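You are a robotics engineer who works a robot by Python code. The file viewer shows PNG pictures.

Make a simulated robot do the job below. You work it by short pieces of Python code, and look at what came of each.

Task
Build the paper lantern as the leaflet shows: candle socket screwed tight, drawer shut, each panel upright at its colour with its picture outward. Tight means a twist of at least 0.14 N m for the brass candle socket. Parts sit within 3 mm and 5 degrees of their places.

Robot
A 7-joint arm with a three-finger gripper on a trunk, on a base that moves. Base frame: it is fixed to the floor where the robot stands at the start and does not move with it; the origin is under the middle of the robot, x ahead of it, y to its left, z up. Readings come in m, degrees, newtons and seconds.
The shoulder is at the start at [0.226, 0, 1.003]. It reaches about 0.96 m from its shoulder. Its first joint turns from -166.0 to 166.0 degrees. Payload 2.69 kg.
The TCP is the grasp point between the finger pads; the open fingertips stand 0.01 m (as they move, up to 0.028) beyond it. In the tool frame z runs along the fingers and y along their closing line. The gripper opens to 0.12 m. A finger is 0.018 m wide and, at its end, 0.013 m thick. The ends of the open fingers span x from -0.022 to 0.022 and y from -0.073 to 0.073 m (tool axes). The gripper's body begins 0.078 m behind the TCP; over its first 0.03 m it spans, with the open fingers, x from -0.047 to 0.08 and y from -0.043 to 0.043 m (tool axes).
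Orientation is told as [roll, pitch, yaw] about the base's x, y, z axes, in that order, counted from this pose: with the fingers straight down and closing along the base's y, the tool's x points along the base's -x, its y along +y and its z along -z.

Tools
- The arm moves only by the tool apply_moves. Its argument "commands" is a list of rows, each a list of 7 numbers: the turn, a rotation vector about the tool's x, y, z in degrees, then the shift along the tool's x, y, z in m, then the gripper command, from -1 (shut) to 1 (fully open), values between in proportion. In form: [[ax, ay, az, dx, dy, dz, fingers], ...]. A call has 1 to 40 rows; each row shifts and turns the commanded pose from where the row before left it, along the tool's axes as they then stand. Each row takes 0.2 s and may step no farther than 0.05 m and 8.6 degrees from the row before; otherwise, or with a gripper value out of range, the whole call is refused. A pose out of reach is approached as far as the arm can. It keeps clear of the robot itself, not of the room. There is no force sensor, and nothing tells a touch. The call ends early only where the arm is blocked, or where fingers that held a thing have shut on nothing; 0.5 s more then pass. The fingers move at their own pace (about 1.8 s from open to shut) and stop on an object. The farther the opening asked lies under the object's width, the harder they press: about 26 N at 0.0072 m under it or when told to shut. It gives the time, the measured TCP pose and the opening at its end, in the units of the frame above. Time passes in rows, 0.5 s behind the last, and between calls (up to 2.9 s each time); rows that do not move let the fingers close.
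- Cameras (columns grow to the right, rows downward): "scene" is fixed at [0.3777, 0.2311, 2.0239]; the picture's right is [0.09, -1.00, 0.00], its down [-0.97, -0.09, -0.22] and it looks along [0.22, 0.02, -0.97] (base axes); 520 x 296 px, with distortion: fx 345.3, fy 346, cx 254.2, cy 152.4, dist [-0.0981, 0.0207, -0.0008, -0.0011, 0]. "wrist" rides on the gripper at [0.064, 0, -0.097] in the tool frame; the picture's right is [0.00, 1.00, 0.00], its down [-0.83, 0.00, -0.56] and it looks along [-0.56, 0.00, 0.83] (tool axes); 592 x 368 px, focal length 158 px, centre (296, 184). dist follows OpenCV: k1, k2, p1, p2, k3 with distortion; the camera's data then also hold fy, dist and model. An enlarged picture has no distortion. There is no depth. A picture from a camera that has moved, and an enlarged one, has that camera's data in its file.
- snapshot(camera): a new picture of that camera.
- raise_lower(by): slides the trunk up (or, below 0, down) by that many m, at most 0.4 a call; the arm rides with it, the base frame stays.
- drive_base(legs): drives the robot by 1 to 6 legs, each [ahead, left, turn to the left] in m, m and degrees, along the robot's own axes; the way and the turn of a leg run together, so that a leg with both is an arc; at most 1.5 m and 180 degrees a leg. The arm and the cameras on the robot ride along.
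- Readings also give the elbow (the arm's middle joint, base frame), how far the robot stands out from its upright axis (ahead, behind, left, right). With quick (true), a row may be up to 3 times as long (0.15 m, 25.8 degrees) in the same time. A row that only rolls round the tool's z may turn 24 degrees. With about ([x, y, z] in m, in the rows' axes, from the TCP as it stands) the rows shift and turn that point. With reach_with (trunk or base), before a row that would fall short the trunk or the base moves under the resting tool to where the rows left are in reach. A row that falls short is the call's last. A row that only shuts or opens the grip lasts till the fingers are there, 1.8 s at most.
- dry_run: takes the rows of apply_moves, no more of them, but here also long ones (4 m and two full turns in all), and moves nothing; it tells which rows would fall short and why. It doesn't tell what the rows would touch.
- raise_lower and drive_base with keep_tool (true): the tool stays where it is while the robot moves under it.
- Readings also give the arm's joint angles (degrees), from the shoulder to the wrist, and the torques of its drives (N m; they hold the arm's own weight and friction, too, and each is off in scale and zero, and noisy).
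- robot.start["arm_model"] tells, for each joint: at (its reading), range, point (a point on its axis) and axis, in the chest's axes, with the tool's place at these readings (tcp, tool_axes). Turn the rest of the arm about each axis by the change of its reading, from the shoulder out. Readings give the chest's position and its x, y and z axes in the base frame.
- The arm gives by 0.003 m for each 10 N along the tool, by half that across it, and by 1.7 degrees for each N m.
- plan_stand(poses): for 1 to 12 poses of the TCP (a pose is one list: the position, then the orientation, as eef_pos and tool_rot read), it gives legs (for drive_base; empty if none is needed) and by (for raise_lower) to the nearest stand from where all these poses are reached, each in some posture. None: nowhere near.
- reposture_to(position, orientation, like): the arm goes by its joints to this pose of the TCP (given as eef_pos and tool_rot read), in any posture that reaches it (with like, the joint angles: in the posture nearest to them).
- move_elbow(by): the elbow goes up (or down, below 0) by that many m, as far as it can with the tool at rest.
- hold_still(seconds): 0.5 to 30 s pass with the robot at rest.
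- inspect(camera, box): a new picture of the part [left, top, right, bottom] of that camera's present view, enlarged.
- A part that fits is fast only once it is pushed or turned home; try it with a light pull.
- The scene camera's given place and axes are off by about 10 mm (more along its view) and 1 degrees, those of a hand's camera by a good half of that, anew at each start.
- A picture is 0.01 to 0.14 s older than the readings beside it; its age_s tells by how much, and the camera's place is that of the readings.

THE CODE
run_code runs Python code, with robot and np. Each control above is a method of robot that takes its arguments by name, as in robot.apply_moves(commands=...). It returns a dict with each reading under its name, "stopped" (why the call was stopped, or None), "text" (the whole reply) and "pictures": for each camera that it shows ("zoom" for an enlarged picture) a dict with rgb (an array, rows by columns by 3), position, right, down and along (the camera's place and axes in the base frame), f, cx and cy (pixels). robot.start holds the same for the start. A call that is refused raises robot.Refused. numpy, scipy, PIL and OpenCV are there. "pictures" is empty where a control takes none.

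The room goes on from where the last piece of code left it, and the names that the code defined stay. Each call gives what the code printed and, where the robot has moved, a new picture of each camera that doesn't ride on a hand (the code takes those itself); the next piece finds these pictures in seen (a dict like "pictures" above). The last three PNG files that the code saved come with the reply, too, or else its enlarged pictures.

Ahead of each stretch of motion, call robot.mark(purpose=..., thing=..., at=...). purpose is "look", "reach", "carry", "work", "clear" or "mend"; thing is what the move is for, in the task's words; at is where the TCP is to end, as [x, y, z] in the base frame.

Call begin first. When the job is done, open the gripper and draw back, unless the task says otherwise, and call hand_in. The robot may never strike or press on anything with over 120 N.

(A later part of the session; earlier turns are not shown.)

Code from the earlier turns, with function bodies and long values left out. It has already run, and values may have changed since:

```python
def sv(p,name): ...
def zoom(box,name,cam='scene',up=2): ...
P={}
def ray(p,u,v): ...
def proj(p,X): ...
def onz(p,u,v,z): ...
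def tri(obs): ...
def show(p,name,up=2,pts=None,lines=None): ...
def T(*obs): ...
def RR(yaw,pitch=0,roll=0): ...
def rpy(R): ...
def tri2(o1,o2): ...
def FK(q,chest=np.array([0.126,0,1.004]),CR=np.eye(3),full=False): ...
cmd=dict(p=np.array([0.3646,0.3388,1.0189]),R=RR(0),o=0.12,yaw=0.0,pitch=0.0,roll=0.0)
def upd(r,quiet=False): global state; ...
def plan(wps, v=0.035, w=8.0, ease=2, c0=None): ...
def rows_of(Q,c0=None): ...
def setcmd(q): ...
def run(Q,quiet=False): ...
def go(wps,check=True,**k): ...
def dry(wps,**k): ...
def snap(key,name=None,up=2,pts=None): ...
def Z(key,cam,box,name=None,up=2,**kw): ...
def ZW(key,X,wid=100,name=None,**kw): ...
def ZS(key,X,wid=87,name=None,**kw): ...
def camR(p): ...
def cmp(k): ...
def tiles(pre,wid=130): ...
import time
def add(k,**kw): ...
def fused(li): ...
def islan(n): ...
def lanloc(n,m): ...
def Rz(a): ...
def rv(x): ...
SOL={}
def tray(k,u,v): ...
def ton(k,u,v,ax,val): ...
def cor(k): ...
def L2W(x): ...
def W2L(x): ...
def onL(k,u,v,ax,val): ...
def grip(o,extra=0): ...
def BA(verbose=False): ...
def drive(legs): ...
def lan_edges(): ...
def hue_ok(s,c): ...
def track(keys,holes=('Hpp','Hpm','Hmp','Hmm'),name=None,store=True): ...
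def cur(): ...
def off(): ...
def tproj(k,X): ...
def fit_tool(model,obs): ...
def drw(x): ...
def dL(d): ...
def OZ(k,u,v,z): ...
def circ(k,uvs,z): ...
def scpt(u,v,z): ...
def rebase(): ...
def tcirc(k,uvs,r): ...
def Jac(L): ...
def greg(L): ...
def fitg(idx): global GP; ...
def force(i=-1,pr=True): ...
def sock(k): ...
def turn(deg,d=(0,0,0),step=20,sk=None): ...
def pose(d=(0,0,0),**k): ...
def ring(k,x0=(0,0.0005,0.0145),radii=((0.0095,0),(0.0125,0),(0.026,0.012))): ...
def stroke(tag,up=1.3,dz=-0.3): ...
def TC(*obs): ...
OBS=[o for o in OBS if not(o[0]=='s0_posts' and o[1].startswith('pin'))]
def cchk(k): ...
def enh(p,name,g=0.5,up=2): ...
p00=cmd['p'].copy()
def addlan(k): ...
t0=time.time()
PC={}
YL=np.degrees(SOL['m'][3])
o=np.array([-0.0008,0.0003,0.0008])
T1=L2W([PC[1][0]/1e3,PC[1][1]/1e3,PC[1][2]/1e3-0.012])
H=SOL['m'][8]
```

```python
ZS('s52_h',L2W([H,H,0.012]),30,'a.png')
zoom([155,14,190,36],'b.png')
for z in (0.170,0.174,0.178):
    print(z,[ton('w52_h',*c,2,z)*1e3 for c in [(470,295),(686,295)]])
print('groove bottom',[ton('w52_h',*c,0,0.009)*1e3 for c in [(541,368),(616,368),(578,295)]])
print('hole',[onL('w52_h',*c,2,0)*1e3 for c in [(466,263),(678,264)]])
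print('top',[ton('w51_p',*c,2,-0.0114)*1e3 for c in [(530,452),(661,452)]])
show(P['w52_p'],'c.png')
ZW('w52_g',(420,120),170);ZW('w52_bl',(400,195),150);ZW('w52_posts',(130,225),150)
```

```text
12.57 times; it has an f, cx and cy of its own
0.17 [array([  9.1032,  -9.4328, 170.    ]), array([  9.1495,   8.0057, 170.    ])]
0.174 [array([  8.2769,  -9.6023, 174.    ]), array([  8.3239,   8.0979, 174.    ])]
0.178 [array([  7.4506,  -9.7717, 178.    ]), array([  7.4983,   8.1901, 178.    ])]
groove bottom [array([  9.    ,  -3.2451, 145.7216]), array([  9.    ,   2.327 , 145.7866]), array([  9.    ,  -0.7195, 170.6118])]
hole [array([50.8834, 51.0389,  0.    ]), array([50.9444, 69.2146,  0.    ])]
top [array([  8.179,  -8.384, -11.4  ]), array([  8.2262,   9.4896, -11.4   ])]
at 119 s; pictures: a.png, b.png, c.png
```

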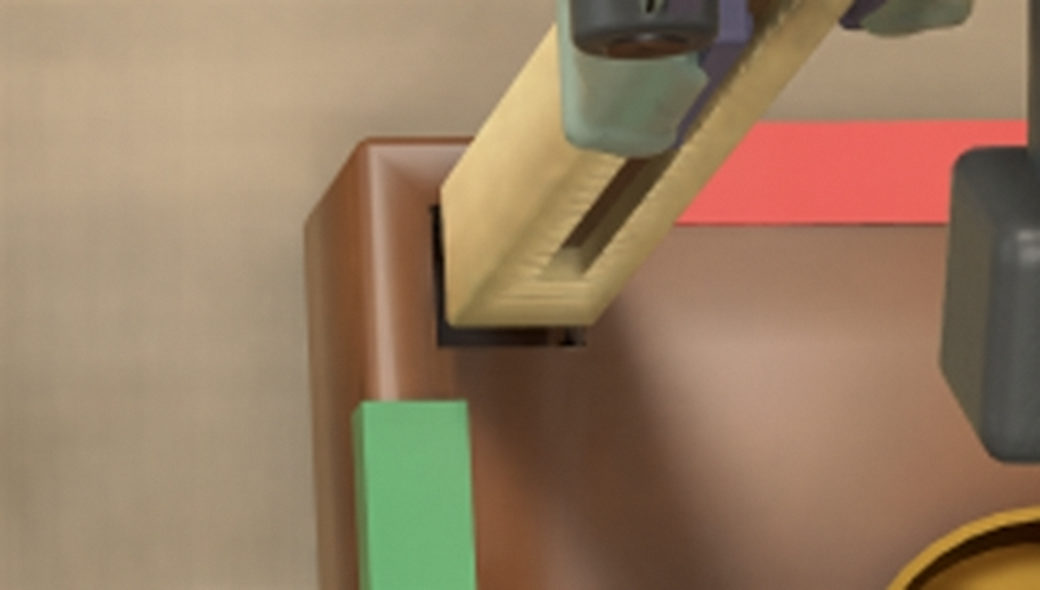

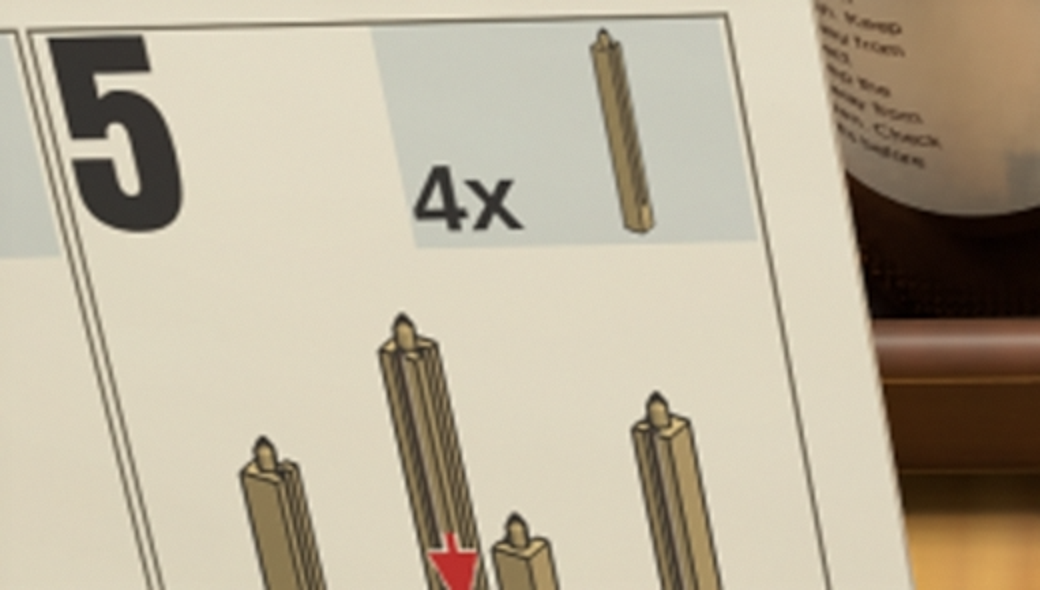

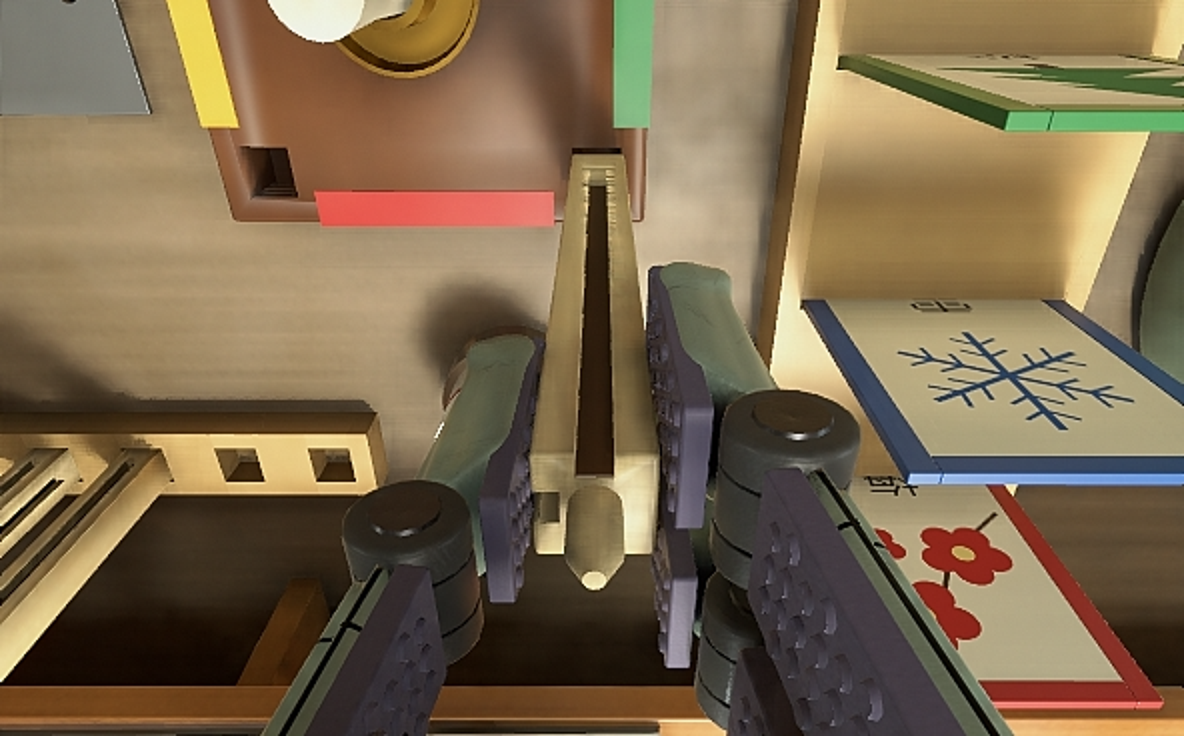

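```python
def wp_for(pd,Rd):
    p,R=cur();Rc=Rd@R.T@cmd['R'];a=rpy(Rc);a[2]+=360*np.round((cmd['yaw']-a[2])/360)
    return dict(p=cmd['p']+(pd-p),yaw=a[2],pitch=a[1],roll=a[0])
def upright(top,foot,yaw):
    a=foot-top;a/=np.linalg.norm(a);w=np.cross(a,[0,0,1]);return RR(yaw)@rv(w)
def post_wp(tgt,yaw):
    Rd=upright(PT,PF,yaw);return wp_for(L2W(np.array(tgt)/1e3)-Rd@PF,Rd)
PT=np.array([-0.8,0.55,-11.4])/1e3;PF=np.array([-1.5,-0.79,178])/1e3
r=go([post_wp([60.0,60.1,6],YL),post_wp([60.0,60.1,2.2],YL)],v=0.004,ease=0)
def pchk(k,h,holes,name='c.png'):
    force();snap(k);ZW(k+'_b',L2W([0,0,0]),330);p,R=track([k+'_b'],holes=holes);ZW(k+'_h',(295.5,120),60,name)
    print('foot',W2L(p+R@PF)*1e3,'top',W2L(p+R@PT)*1e3)
pchk('w53',0,('Hpm','Hmp','Hmm'));ZS('s53_h',L2W([H,H,0.012]),30,'a.png');zoom([160,34,185,52],'b.png')
```

```text
t 120.4 stopped None pos [0.6594, 0.0322, 1.0082] rot [0.3, 0.1, 5.7] open 0.0181
  err mm [-0.7699 -0.3197 -0.6262] cmd rpy [0.4019 0.1151 5.6975]
  q [60.3, 107.3, -61.4, 115.6, -60.7, 106.3, -121.5] tau [1.86, 12.18, 8.96, -3.19, -0.11, -0.03, -0.21] elbow [0.4818, -0.2631, 1.1236] chest [0.188, 0.0153, 1.0024]
  push on world (L frame) F [-0.7 -0.8 -1. ] M [ 0.2  -0.19  0.04]
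track n 223 med px 0.11342760194616353 d mm [ 0.6747  0.7135 -0.2876] deg [ 0.0019 -0.0091  0.0198] | TCP in L [ 59.2129  58.7571 179.5583] rpy [0.3035 0.0629 5.7311]
foot [60.5171 58.9128  1.555 ] top [ 60.0244  59.2484 190.9601]
14.32 times; it has an f, cx and cy of its own
at 120 s; pictures: scene, c.png, a.png, b.png
```

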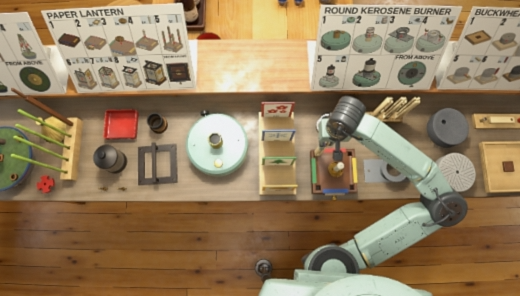

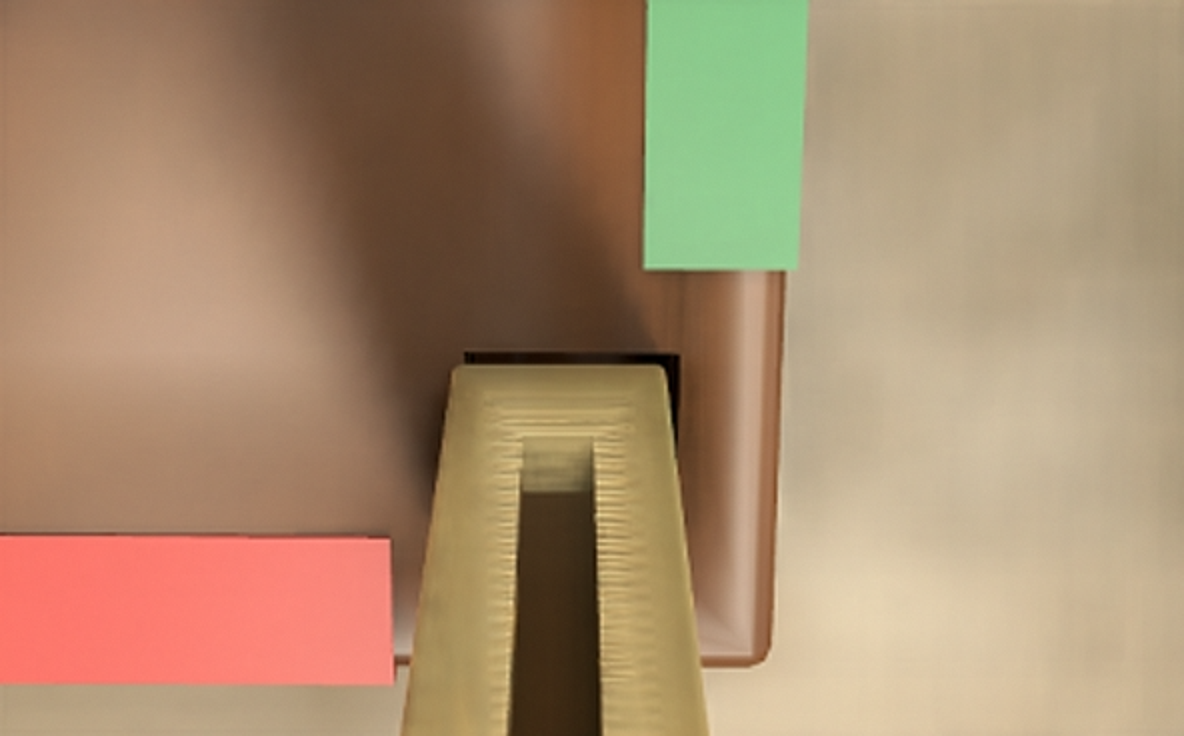

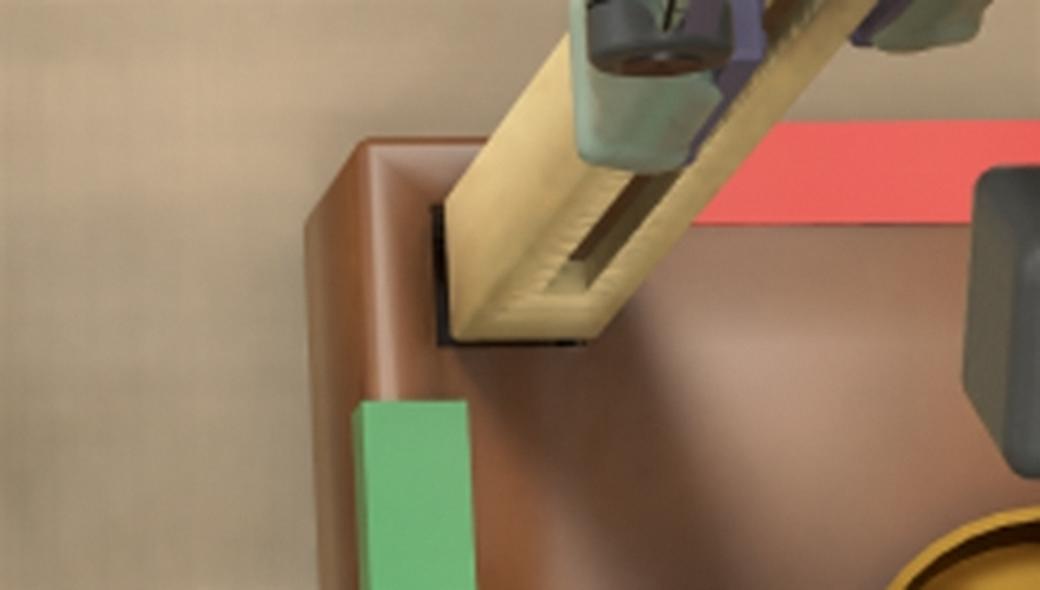

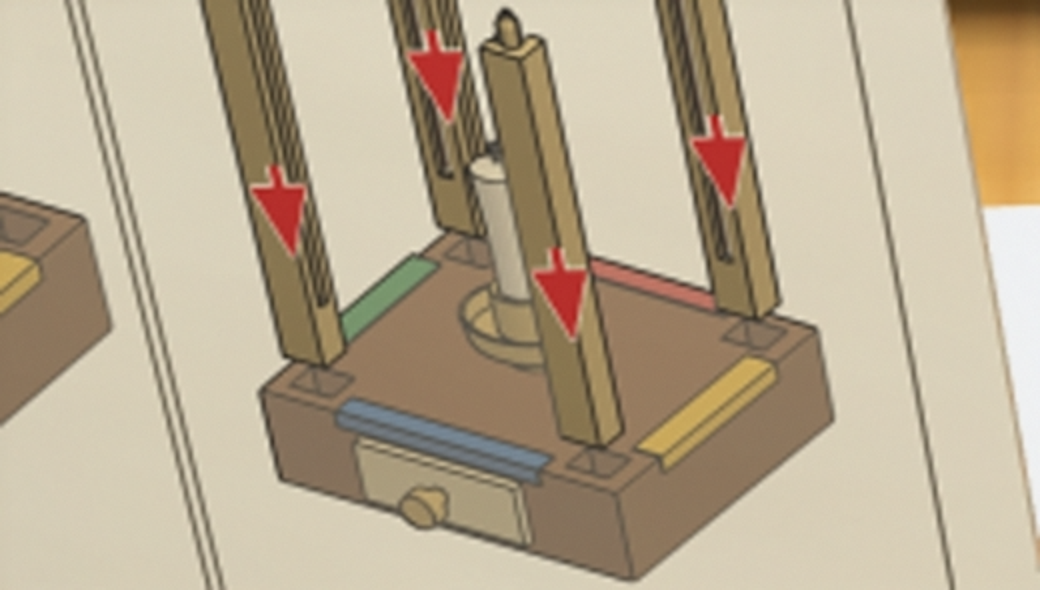

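```python
r=run(np.array([pose((-0.2,1.1,0)),pose((-0.2,1.1,-2)),pose((-0.2,1.1,-4))]))
pchk('w54',0,('Hpm','Hmp','Hmm'));ZS('s54_h',L2W([H,H,0.012]),30,'a.png')
```

```text
t 121.3 stopped None pos [0.6602, 0.0333, 1.0051] rot [0.3, 0.2, 5.7] open 0.0181
  err mm [ 0.3367 -0.2949  0.2738] cmd rpy [0.4019 0.1151 5.6975]
  q [60.1, 107.1, -61.8, 116.0, -61.0, 105.9, -121.2] tau [1.3, 12.29, 8.91, -3.15, -0.14, -0.02, -0.14] elbow [0.4847, -0.2621, 1.1226] chest [0.188, 0.0152, 1.0024]
  push on world (L frame) F [ 0.1  0.4 -0.8] M [-0.1  -0.02 -0.03]
track n 223 med px 0.11676609921639779 d mm [ 0.288   0.4733 -0.2352] deg [ 0.0018 -0.0061  0.0246] | TCP in L [ 59.4598  60.0444 175.5609] rpy [0.3071 0.1259 5.733 ]
foot [60.5684 60.2109 -2.4436] top [ 60.2838  60.5351 186.9619]
at 121 s; pictures: scene, c.png, a.png
```

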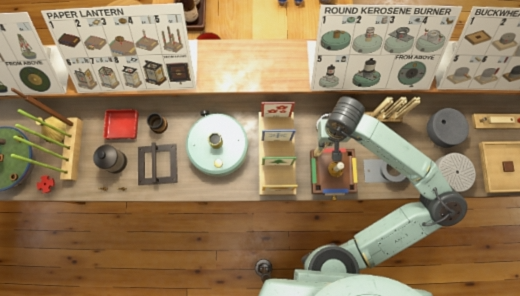

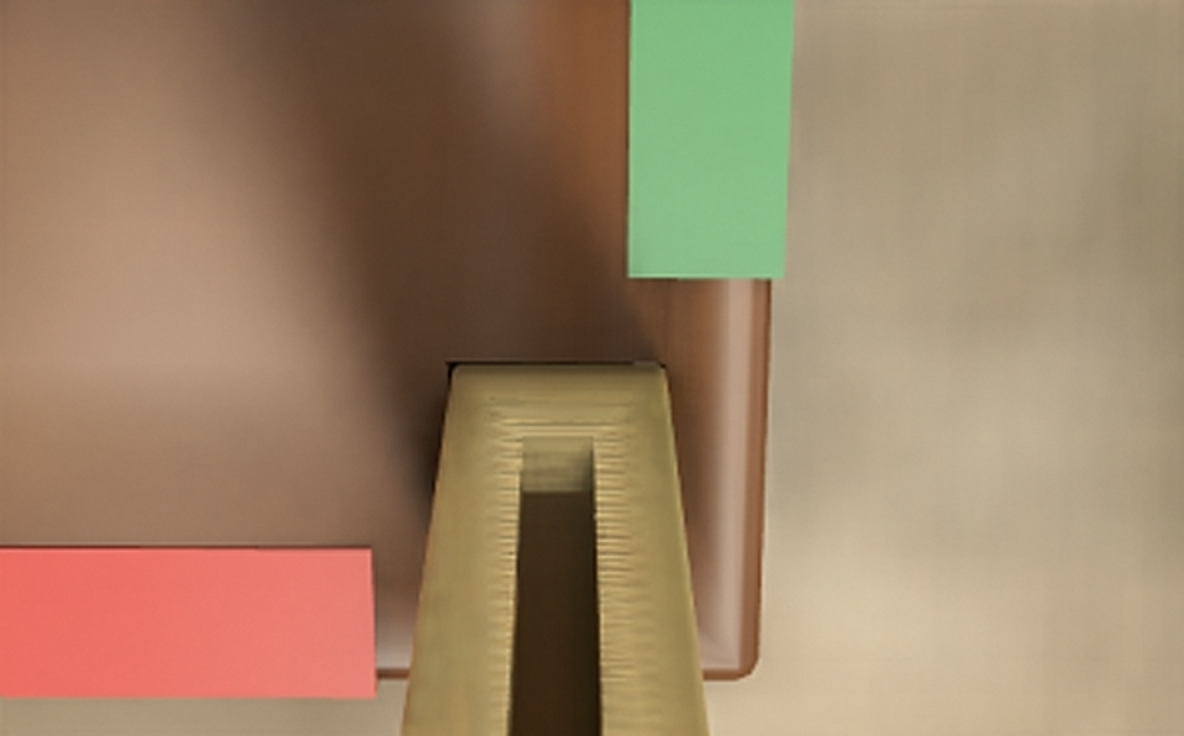

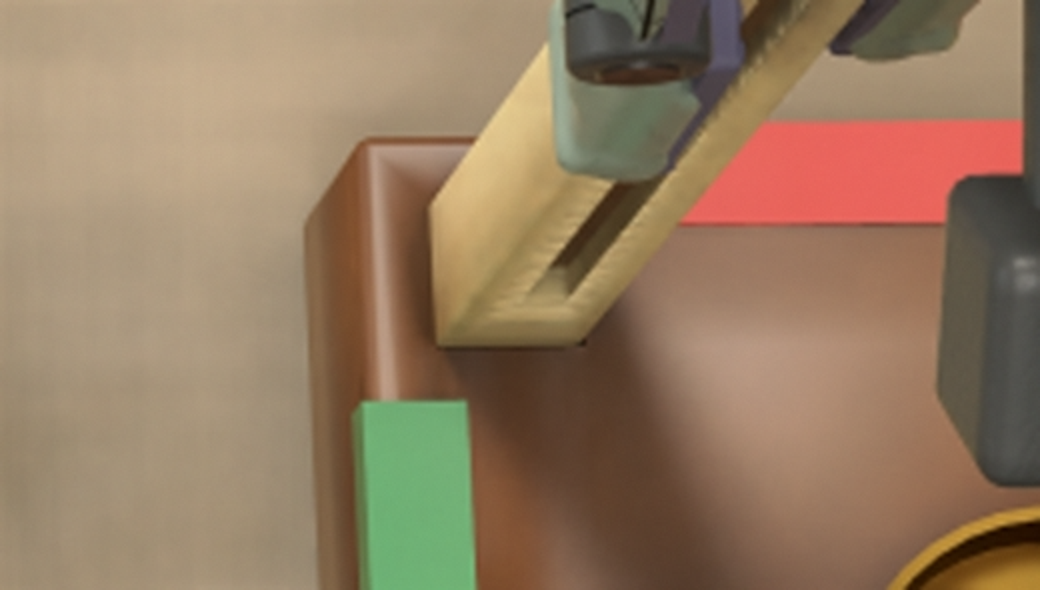

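```python
robot.mark(purpose='work',thing='post',at=list(L2W([H,H,0.153])))
enh(ZW('w54_fr',L2W([H,-H,-0.01]),40),'b.png',0.5)
r=go([dict(p=cmd['p']+dL([-0.1,-0.1,-9]))],v=0.004,ease=1);f=force()
if f[2]>-6: r=go([dict(p=cmd['p']+dL([0,0,-10]))],v=0.005,ease=0)
pchk('w55',0,('Hpm','Hmp','Hmm'))
```

```text
t 122.4 stopped None pos [0.66, 0.0334, 0.9944] rot [0.3, 0.2, 5.7] open 0.0181
  err mm [ 0.2264 -0.0856 -1.4262] cmd rpy [0.4019 0.1151 5.6975]
  q [60.4, 106.3, -62.6, 117.0, -61.8, 105.3, -121.0] tau [2.1, 12.24, 9.0, -3.07, -0.19, 0.03, -0.21] elbow [0.4829, -0.2654, 1.1209] chest [0.188, 0.0153, 1.0024]
  push on world (L frame) F [-0.9 -1.4 -1. ] M [ 0.22 -0.28  0.04]
t 123.1 stopped None pos [0.6591, 0.0328, 0.9845] rot [0.3, 0.2, 5.7] open 0.0181
  err mm [-0.6736 -0.6856 -1.3262] cmd rpy [0.4019 0.1151 5.6975]
  q [60.5, 105.5, -63.4, 118.0, -62.8, 104.6, -120.8] tau [1.7, 12.11, 8.84, -2.98, -0.14, -0.02, -0.16] elbow [0.4871, -0.2667, 1.114] chest [0.188, 0.0153, 1.0024]
  push on world (L frame) F [-0.2 -0.5 -1.4] M [ 0.1  -0.1  -0.01]
track n 212 med px 0.12503390747479726 d mm [ 0.7897  0.4866 -0.2571] deg [ 0.0081 -0.0173  0.0173] | TCP in L [ 59.372   59.478  156.4567] rpy [0.3401 0.0932 5.7219]
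foot [ 60.582   59.7469 -21.547 ] top [ 60.1896  59.962  167.8585]
at 123 s; pictures: scene, b.png, c.png
```

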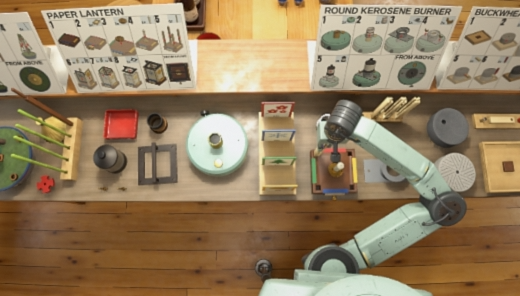

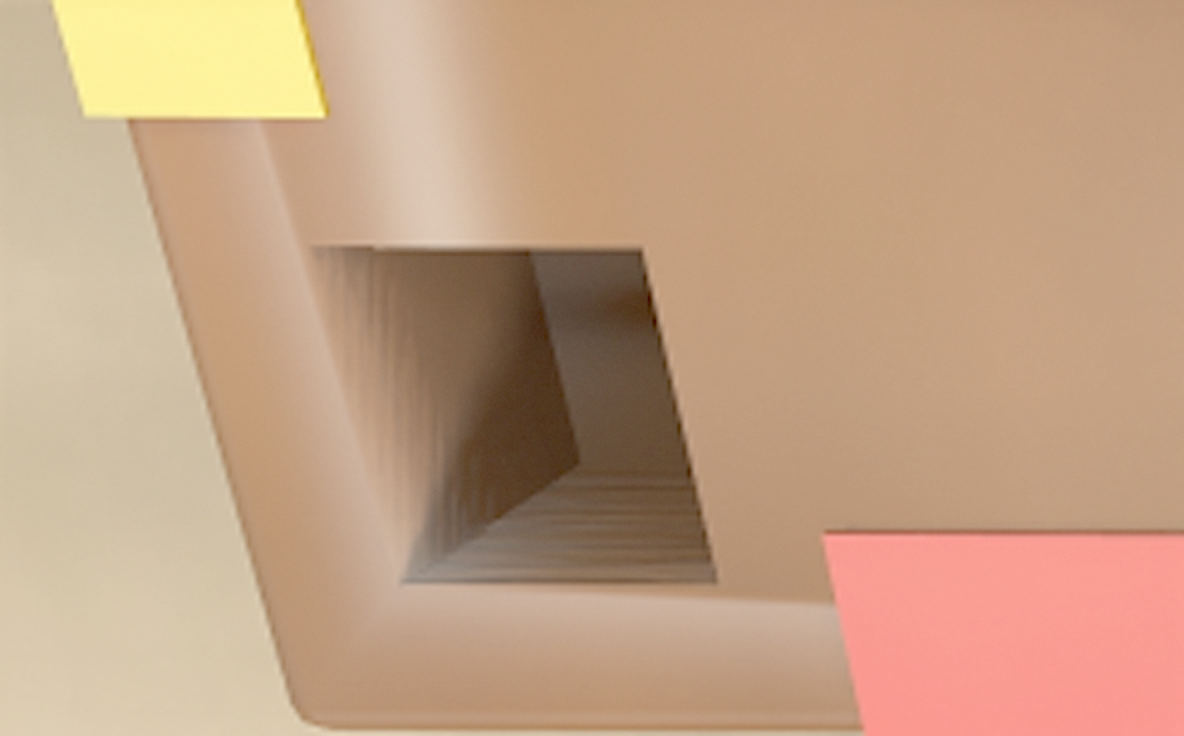

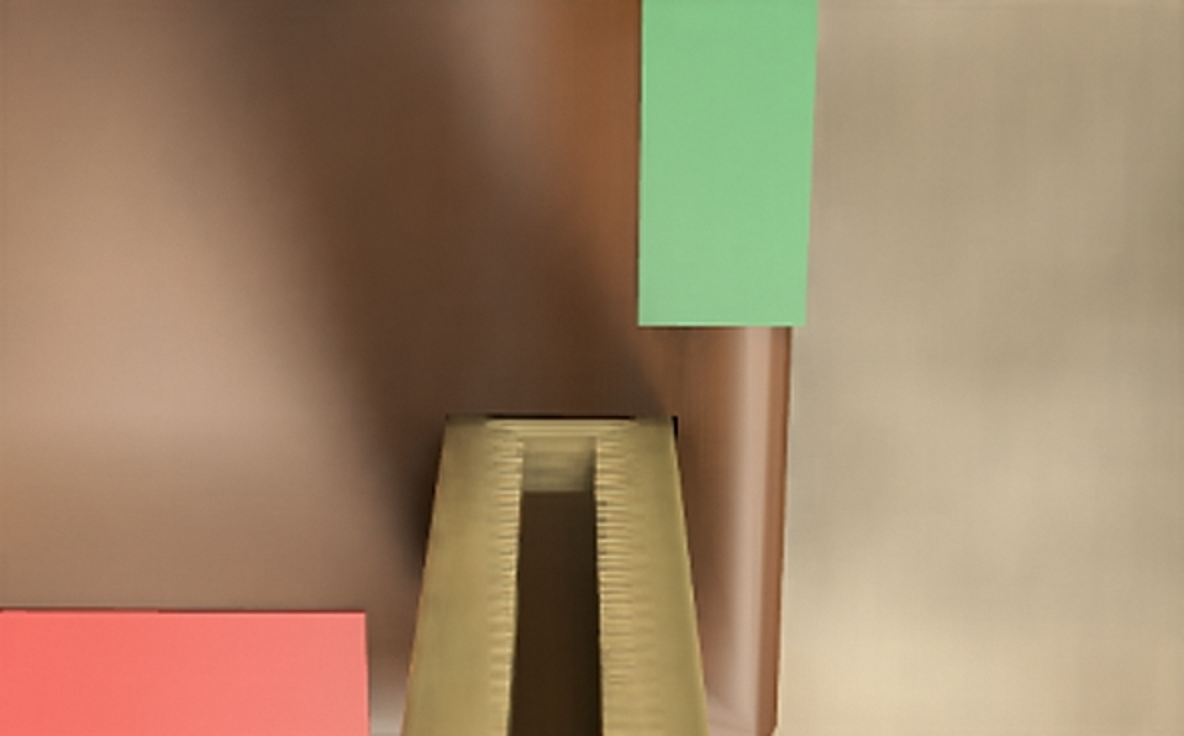

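```python
c=onL('w54_fr',402,582,2,0);d1=onL('w54_fr',580,462,1,c[1]);print(c*1e3,d1*1e3,onL('w54_fr',580,462,0,c[0])*1e3)
dz=d1[2]*1e3+21.5
r=go([dict(p=cmd['p']+dL([0,0.2,dz+1.0]))],v=0.004,ease=0);pchk('w56',0,('Hpm','Hmp','Hmm'))
r=go([dict(p=cmd['p']+dL([0,0,-5.5]))],v=0.003,ease=0);pchk('w57',0,('Hpm','Hmp','Hmm'));ZW('w57_p',(293,165),250,'a.png')
```

```text
[ 69.0312 -68.9944   0.    ] [ 69.0079 -68.9944 -27.1248] [ 69.0312 -69.0357 -27.2197]
t 123.7 stopped None pos [0.6592, 0.0337, 0.9818] rot [0.2, 0.2, 5.7] open 0.0181
  err mm [-0.554   0.0153  0.5986] cmd rpy [0.4019 0.1151 5.6975]
  q [60.4, 105.3, -63.9, 118.4, -63.1, 104.3, -120.6] tau [1.88, 11.94, 8.75, -2.89, -0.09, -0.24, -0.23] elbow [0.4879, -0.268, 1.1116] chest [0.188, 0.0152, 1.0024]
  push on world (L frame) F [-0.4 -0.8 -2.2] M [ 0.36 -0.21  0.06]
track n 218 med px 0.13096965617340212 d mm [ 0.5496  0.6013 -0.7117] deg [ 0.0052 -0.0182  0.0002] | TCP in L [ 59.5381  60.4675 152.5279] rpy [0.1479 0.1523 5.717 ]
foot [ 60.5655  60.1389 -25.477 ] top [ 60.3674  60.9897 163.9271]
t 124.3 stopped None pos [0.6594, 0.0335, 0.9788] rot [0.3, 0.1, 5.7] open 0.0181
  err mm [-0.354  -0.1847  3.0986] cmd rpy [0.4019 0.1151 5.6975]
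  q [60.5, 105.0, -64.2, 118.8, -63.5, 104.0, -120.5] tau [1.46, 10.67, 6.33, -1.67, -0.15, -0.25, -0.12] elbow [0.4879, -0.2683, 1.1102] chest [0.1876, 0.0152, 1.0026]
  push on world (L frame) F [-0.1  0.3 -9.8] M [ 0.12 -0.17 -0.05]
track n 215 med px 0.09770604773953237 d mm [ 0.6545  0.415  -0.4311] deg [ 0.0002 -0.0116  0.0051] | TCP in L [ 59.289   60.132  149.3841] rpy [0.2543 0.0664 5.7048]
foot [ 60.5828  60.1343 -28.6192] top [ 60.1014  60.6328 160.7855]
at 124 s; pictures: scene, c.png, a.png
```

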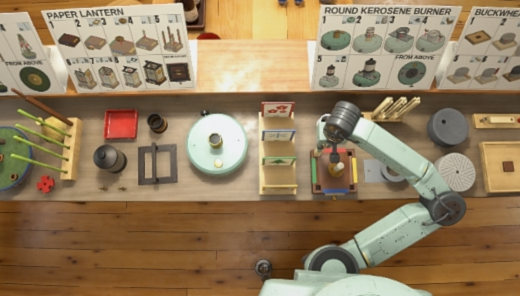

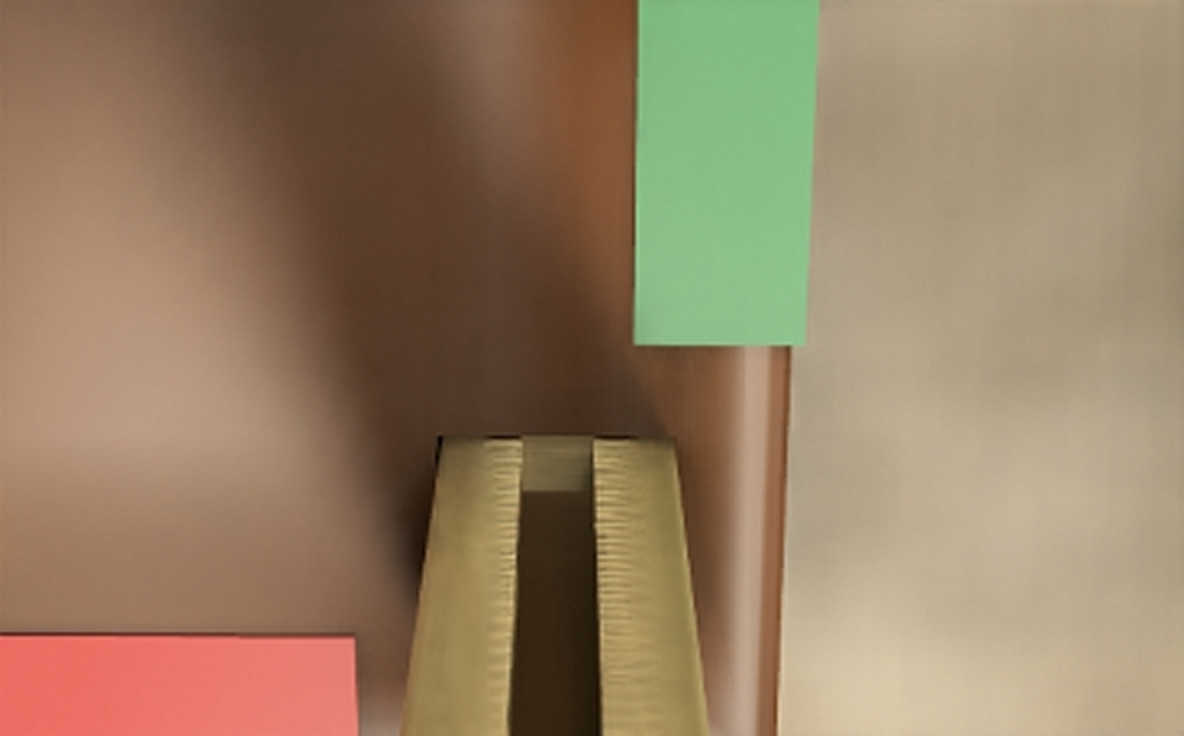

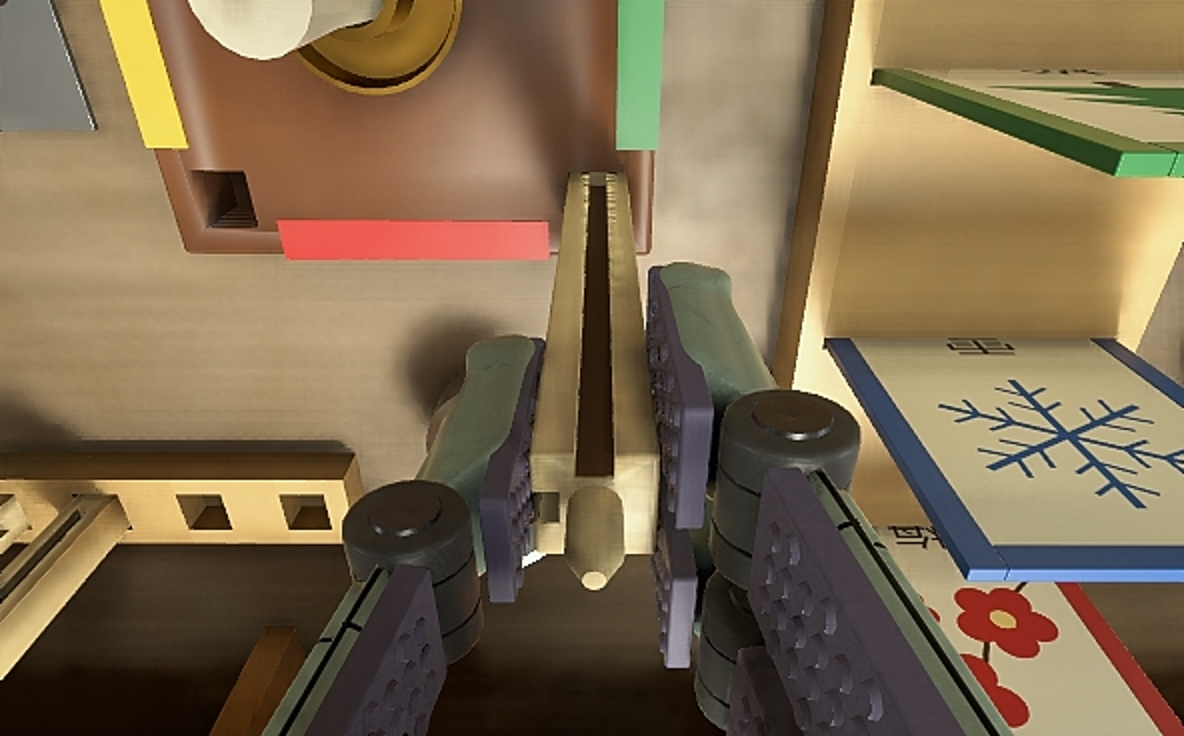

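```python
r=go([dict(p=cmd['p']+dL([0,0,-2.2]))],v=0.003,ease=0);pchk('w58',0,('Hpm','Hmp','Hmm'))
r=go([dict(p=cmd['p']+dL([0,0,7.0]))],v=0.003,ease=0);pchk('w59',0,('Hpm','Hmp','Hmm'))
```

```text
t 124.8 stopped None pos [0.6591, 0.0334, 0.9787] rot [0.3, 0.0, 5.8] open 0.0181
  err mm [-0.654  -0.2847  5.1986] cmd rpy [0.4019 0.1151 5.6975]
  q [60.8, 105.4, -64.4, 118.8, -63.3, 103.5, -120.8] tau [1.72, 10.48, 5.11, -1.47, 0.04, -0.1, -0.22] elbow [0.4856, -0.2681, 1.1128] chest [0.1885, 0.0167, 1.0021]
  push on world (L frame) F [  0.2  -0.3 -12.2] M [0.21 0.11 0.05]
track n 213 med px 0.12318471239432345 d mm [ 0.1805  0.0937 -0.442 ] deg [ 0.0008 -0.0077 -0.027 ] | TCP in L [ 58.9978  60.1691 149.2448] rpy [ 0.3126 -0.0332  5.7017]
foot [ 60.6006  60.3528 -28.756 ] top [ 59.7904  60.6581 160.648 ]
t 125.8 stopped None pos [0.6598, 0.034, 0.9802] rot [0.3, 0.1, 5.8] open 0.0181
  err mm [ 0.046   0.3153 -0.3014] cmd rpy [0.4019 0.1151 5.6975]
  q [60.7, 105.6, -64.1, 118.4, -63.0, 103.8, -120.9] tau [1.19, 12.81, 9.18, -3.45, -0.06, 0.05, -0.21] elbow [0.4844, -0.2681, 1.1149] chest [0.1891, 0.0167, 1.0014]
  push on world (L frame) F [1.2 0.6 1.1] M [-0.18  0.33  0.04]
track n 215 med px 0.11576112162178938 d mm [ 0.1167 -0.1345  0.2327] deg [-0.0112 -0.0024  0.0144] | TCP in L [ 59.3258  60.08   151.3038] rpy [0.2951 0.0721 5.7634]
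foot [ 60.6014  60.2103 -26.6996] top [ 60.1389  60.5734 162.7055]
at 126 s; pictures: scene, c.png
```

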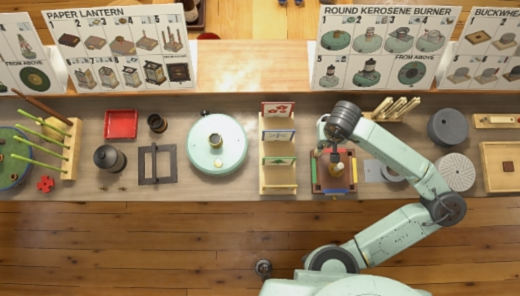

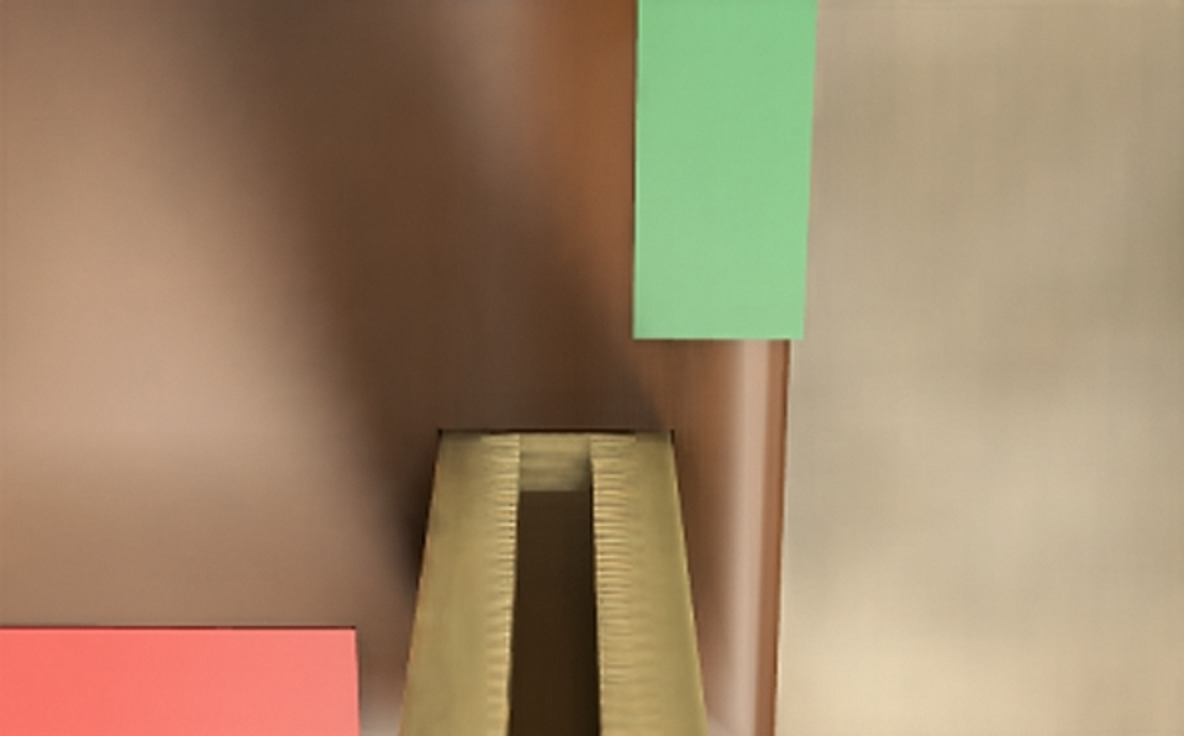

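```python
r=go([dict(p=cmd['p']+dL([0,0,-7.0]))],v=0.003,ease=0);pchk('w60',0,('Hpm','Hmp','Hmm'))
robot.mark(purpose='clear',thing='post',at=list(L2W([0.1,0.058,0.19])))
run(np.array([pose((0,0,4.6)),pose((0,0,4.6),o=0.036)]))
o=np.array([-0.0005,0.0003,0.0008])
def Tp(i): return L2W([PC[i][0]/1e3,PC[i][1]/1e3,PC[i][2]/1e3-0.012])
T1=Tp(2)
robot.mark(purpose='reach',thing='post',at=list(T1))
r=go([dict(p=cmd['p']+dL([30,0,35])),dict(p=T1+dL([-5,62,45])+o,pitch=0,roll=0,yaw=YL-88),dict(p=T1+dL([0,8,10])+o,yaw=YL-90),dict(p=T1+o)],v=0.03)
snap('w61','a.png');ZW('w61_p',(293,165),250,'b.png');print(W2L(cur()[0]),rpy(cur()[1]));force()
```

```text
t 126.6 stopped None pos [0.6598, 0.0342, 0.9793] rot [0.3, 0.0, 5.8] open 0.0181
  err mm [0.046  0.5153 5.7986] cmd rpy [0.4019 0.1151 5.6975]
  q [60.8, 105.4, -64.4, 118.7, -63.3, 103.6, -120.8] tau [1.94, 9.92, 5.12, -0.98, -0.17, -0.2, -0.12] elbow [0.4855, -0.2643, 1.112] chest [0.1886, 0.0166, 1.0019]
  push on world (L frame) F [ -1.1  -0.7 -14.1] M [ 0.3  -0.4  -0.05]
track n 218 med px 0.10049856472901333 d mm [-0.2692  0.0751 -0.5643] deg [-0.0009  0.002  -0.0119] | TCP in L [ 59.0933  60.2193 149.2472] rpy [ 0.2413 -0.0079  5.7026]
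foot [ 60.6178  60.1813 -28.7543] top [ 59.8909  60.7226 160.6495]
t 127.5 stopped None pos [0.6601, 0.0338, 0.9774] rot [0.3, -0.1, 5.5] open 0.0361
  err mm [ 0.346   0.1153 -0.7014] cmd rpy [0.4019 0.1151 5.6975]
  q [60.7, 105.4, -64.4, 118.7, -63.4, 103.6, -120.8] tau [1.66, 12.17, 9.18, -2.93, -0.09, -0.03, -0.17] elbow [0.4881, -0.267, 1.1104] chest [0.1892, 0.0167, 1.0014]
t 131.6 stopped None pos [0.8266, -0.1761, 0.9646] rot [0.1, -0.1, -84.3] open 0.0361
  err mm [-0.4425 -0.4949 -0.2126] cmd rpy [  0.       0.     -84.3918]
  q [61.2, 110.5, -84.8, 78.0, -70.9, 98.9, -76.3] tau [1.09, 18.91, 9.55, -2.41, -0.19, -0.01, -0.19] elbow [0.4822, -0.2599, 1.1341] chest [0.1886, 0.0171, 1.0028]
[ 0.2052 -0.1645  0.1357] [  0.1266  -0.0894 -84.3655]
  push on world (L frame) F [ 1.7 -0.1  0. ] M [-0.05  0.42  0.02]
at 132 s; pictures: scene, c.png, a.png, b.png
```

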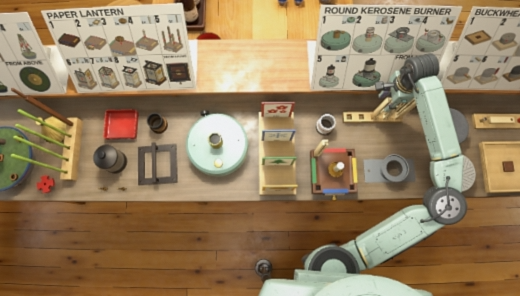

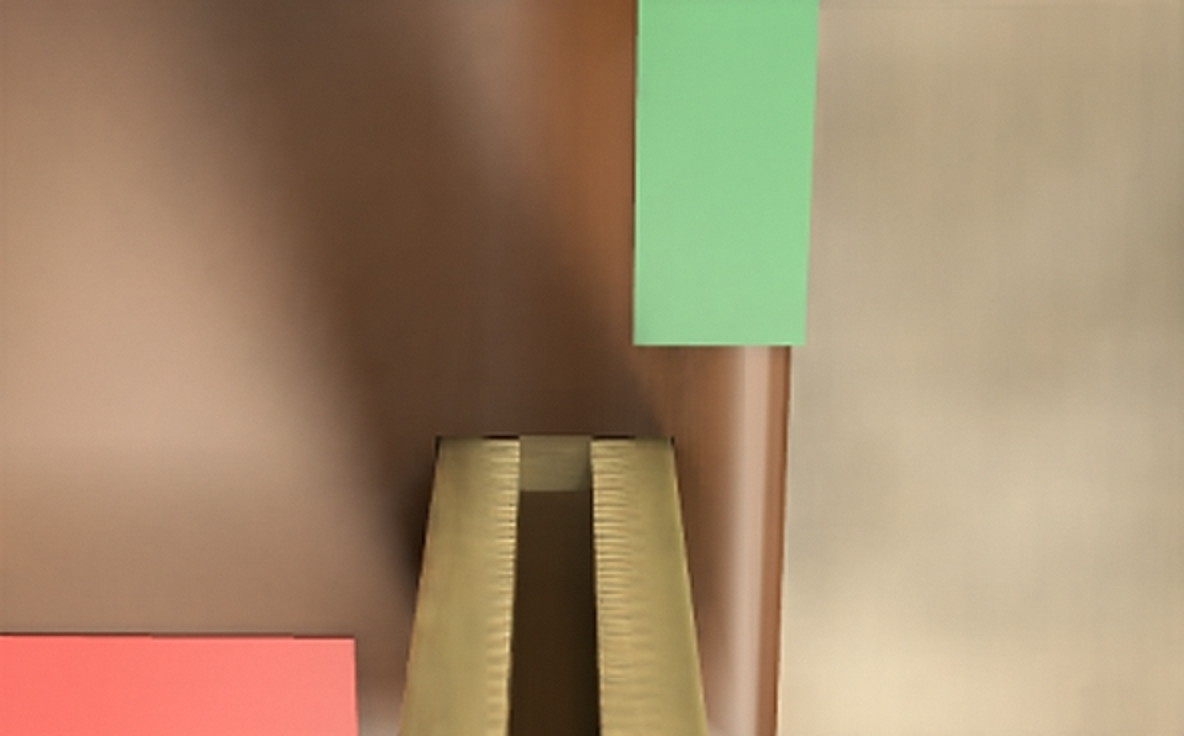

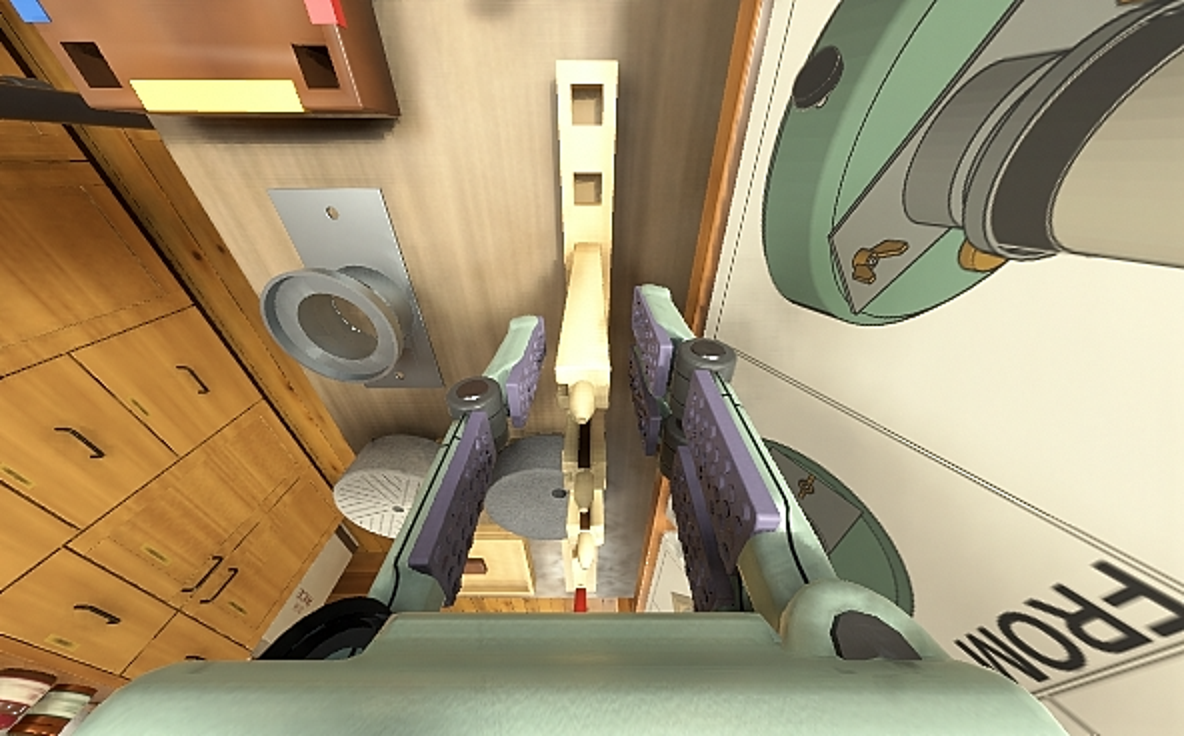

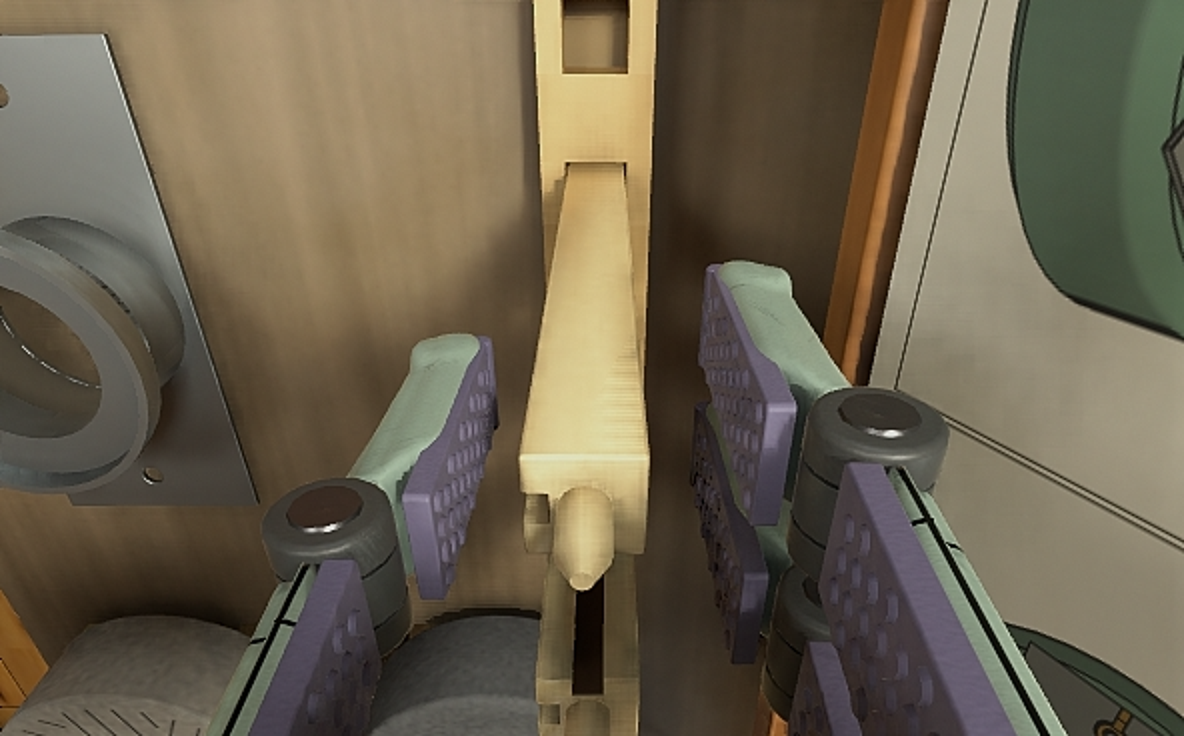

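```python
run(np.array([pose((-0.8,-0.6,0),o=0.006)]));zg=W2L(cur()[0])[2]*1e3;print(zg)
robot.mark(purpose='carry',thing='post',at=list(L2W([-H,H,0.15])))
r=go([dict(p=cmd['p']+[0,0,0.033]),dict(p=L2W([0.17,-0.150,0.205])+o,yaw=YL-82),dict(p=L2W([-0.025,-0.072,0.208])+o,yaw=YL-25),dict(p=L2W([-0.063,0.005,0.204])+o,yaw=YL-4),dict(p=L2W([-H,H,0.186])+o,yaw=YL)],v=0.035)
snap('w62','b.png');ZW('w62_p',(293,165),250,'a.png');ZW('w62_b',L2W([0,0,0]),330);track(['w62_b'],holes=('Hpm','Hmm'));ZW('w62_h',(295.5,120),60,'c.png')
```

```text
t 132.5 stopped None pos [0.8267, -0.1765, 0.9658] rot [0.1, -0.1, -84.3] open 0.0178
  err mm [ 0.3951 -0.2196  0.9874] cmd rpy [  0.       0.     -84.3918]
  q [61.4, 110.5, -84.7, 78.1, -70.9, 98.9, -76.3] tau [1.35, 18.69, 9.83, -2.29, -0.05, 0.02, -0.16] elbow [0.4793, -0.2619, 1.1315] chest [0.1887, 0.0171, 1.0028]
136.31623203106713
t 136.3 stopped None pos [0.5394, 0.0222, 1.0156] rot [-0.1, 0.1, 5.7] open 0.0178
  err mm [-1.3637 -0.438  -0.0267] cmd rpy [0.     0.     5.6082]
  q [76.0, 111.5, -49.3, 132.6, -45.9, 101.6, -116.3] tau [2.06, 9.03, 6.99, -5.76, 0.0, 0.09, -0.21] elbow [0.3932, -0.2941, 1.1526] chest [0.1893, 0.0162, 1.0006]
track n 142 med px 0.11274091660314743 d mm [ 0.3534  0.667  -0.3481] deg [ 0.0106 -0.0015  0.0473] | TCP in L [-60.5895  60.849  185.8668] rpy [-0.04    0.0858  5.7795]
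at 136 s; pictures: scene, b.png, a.png, c.png
```

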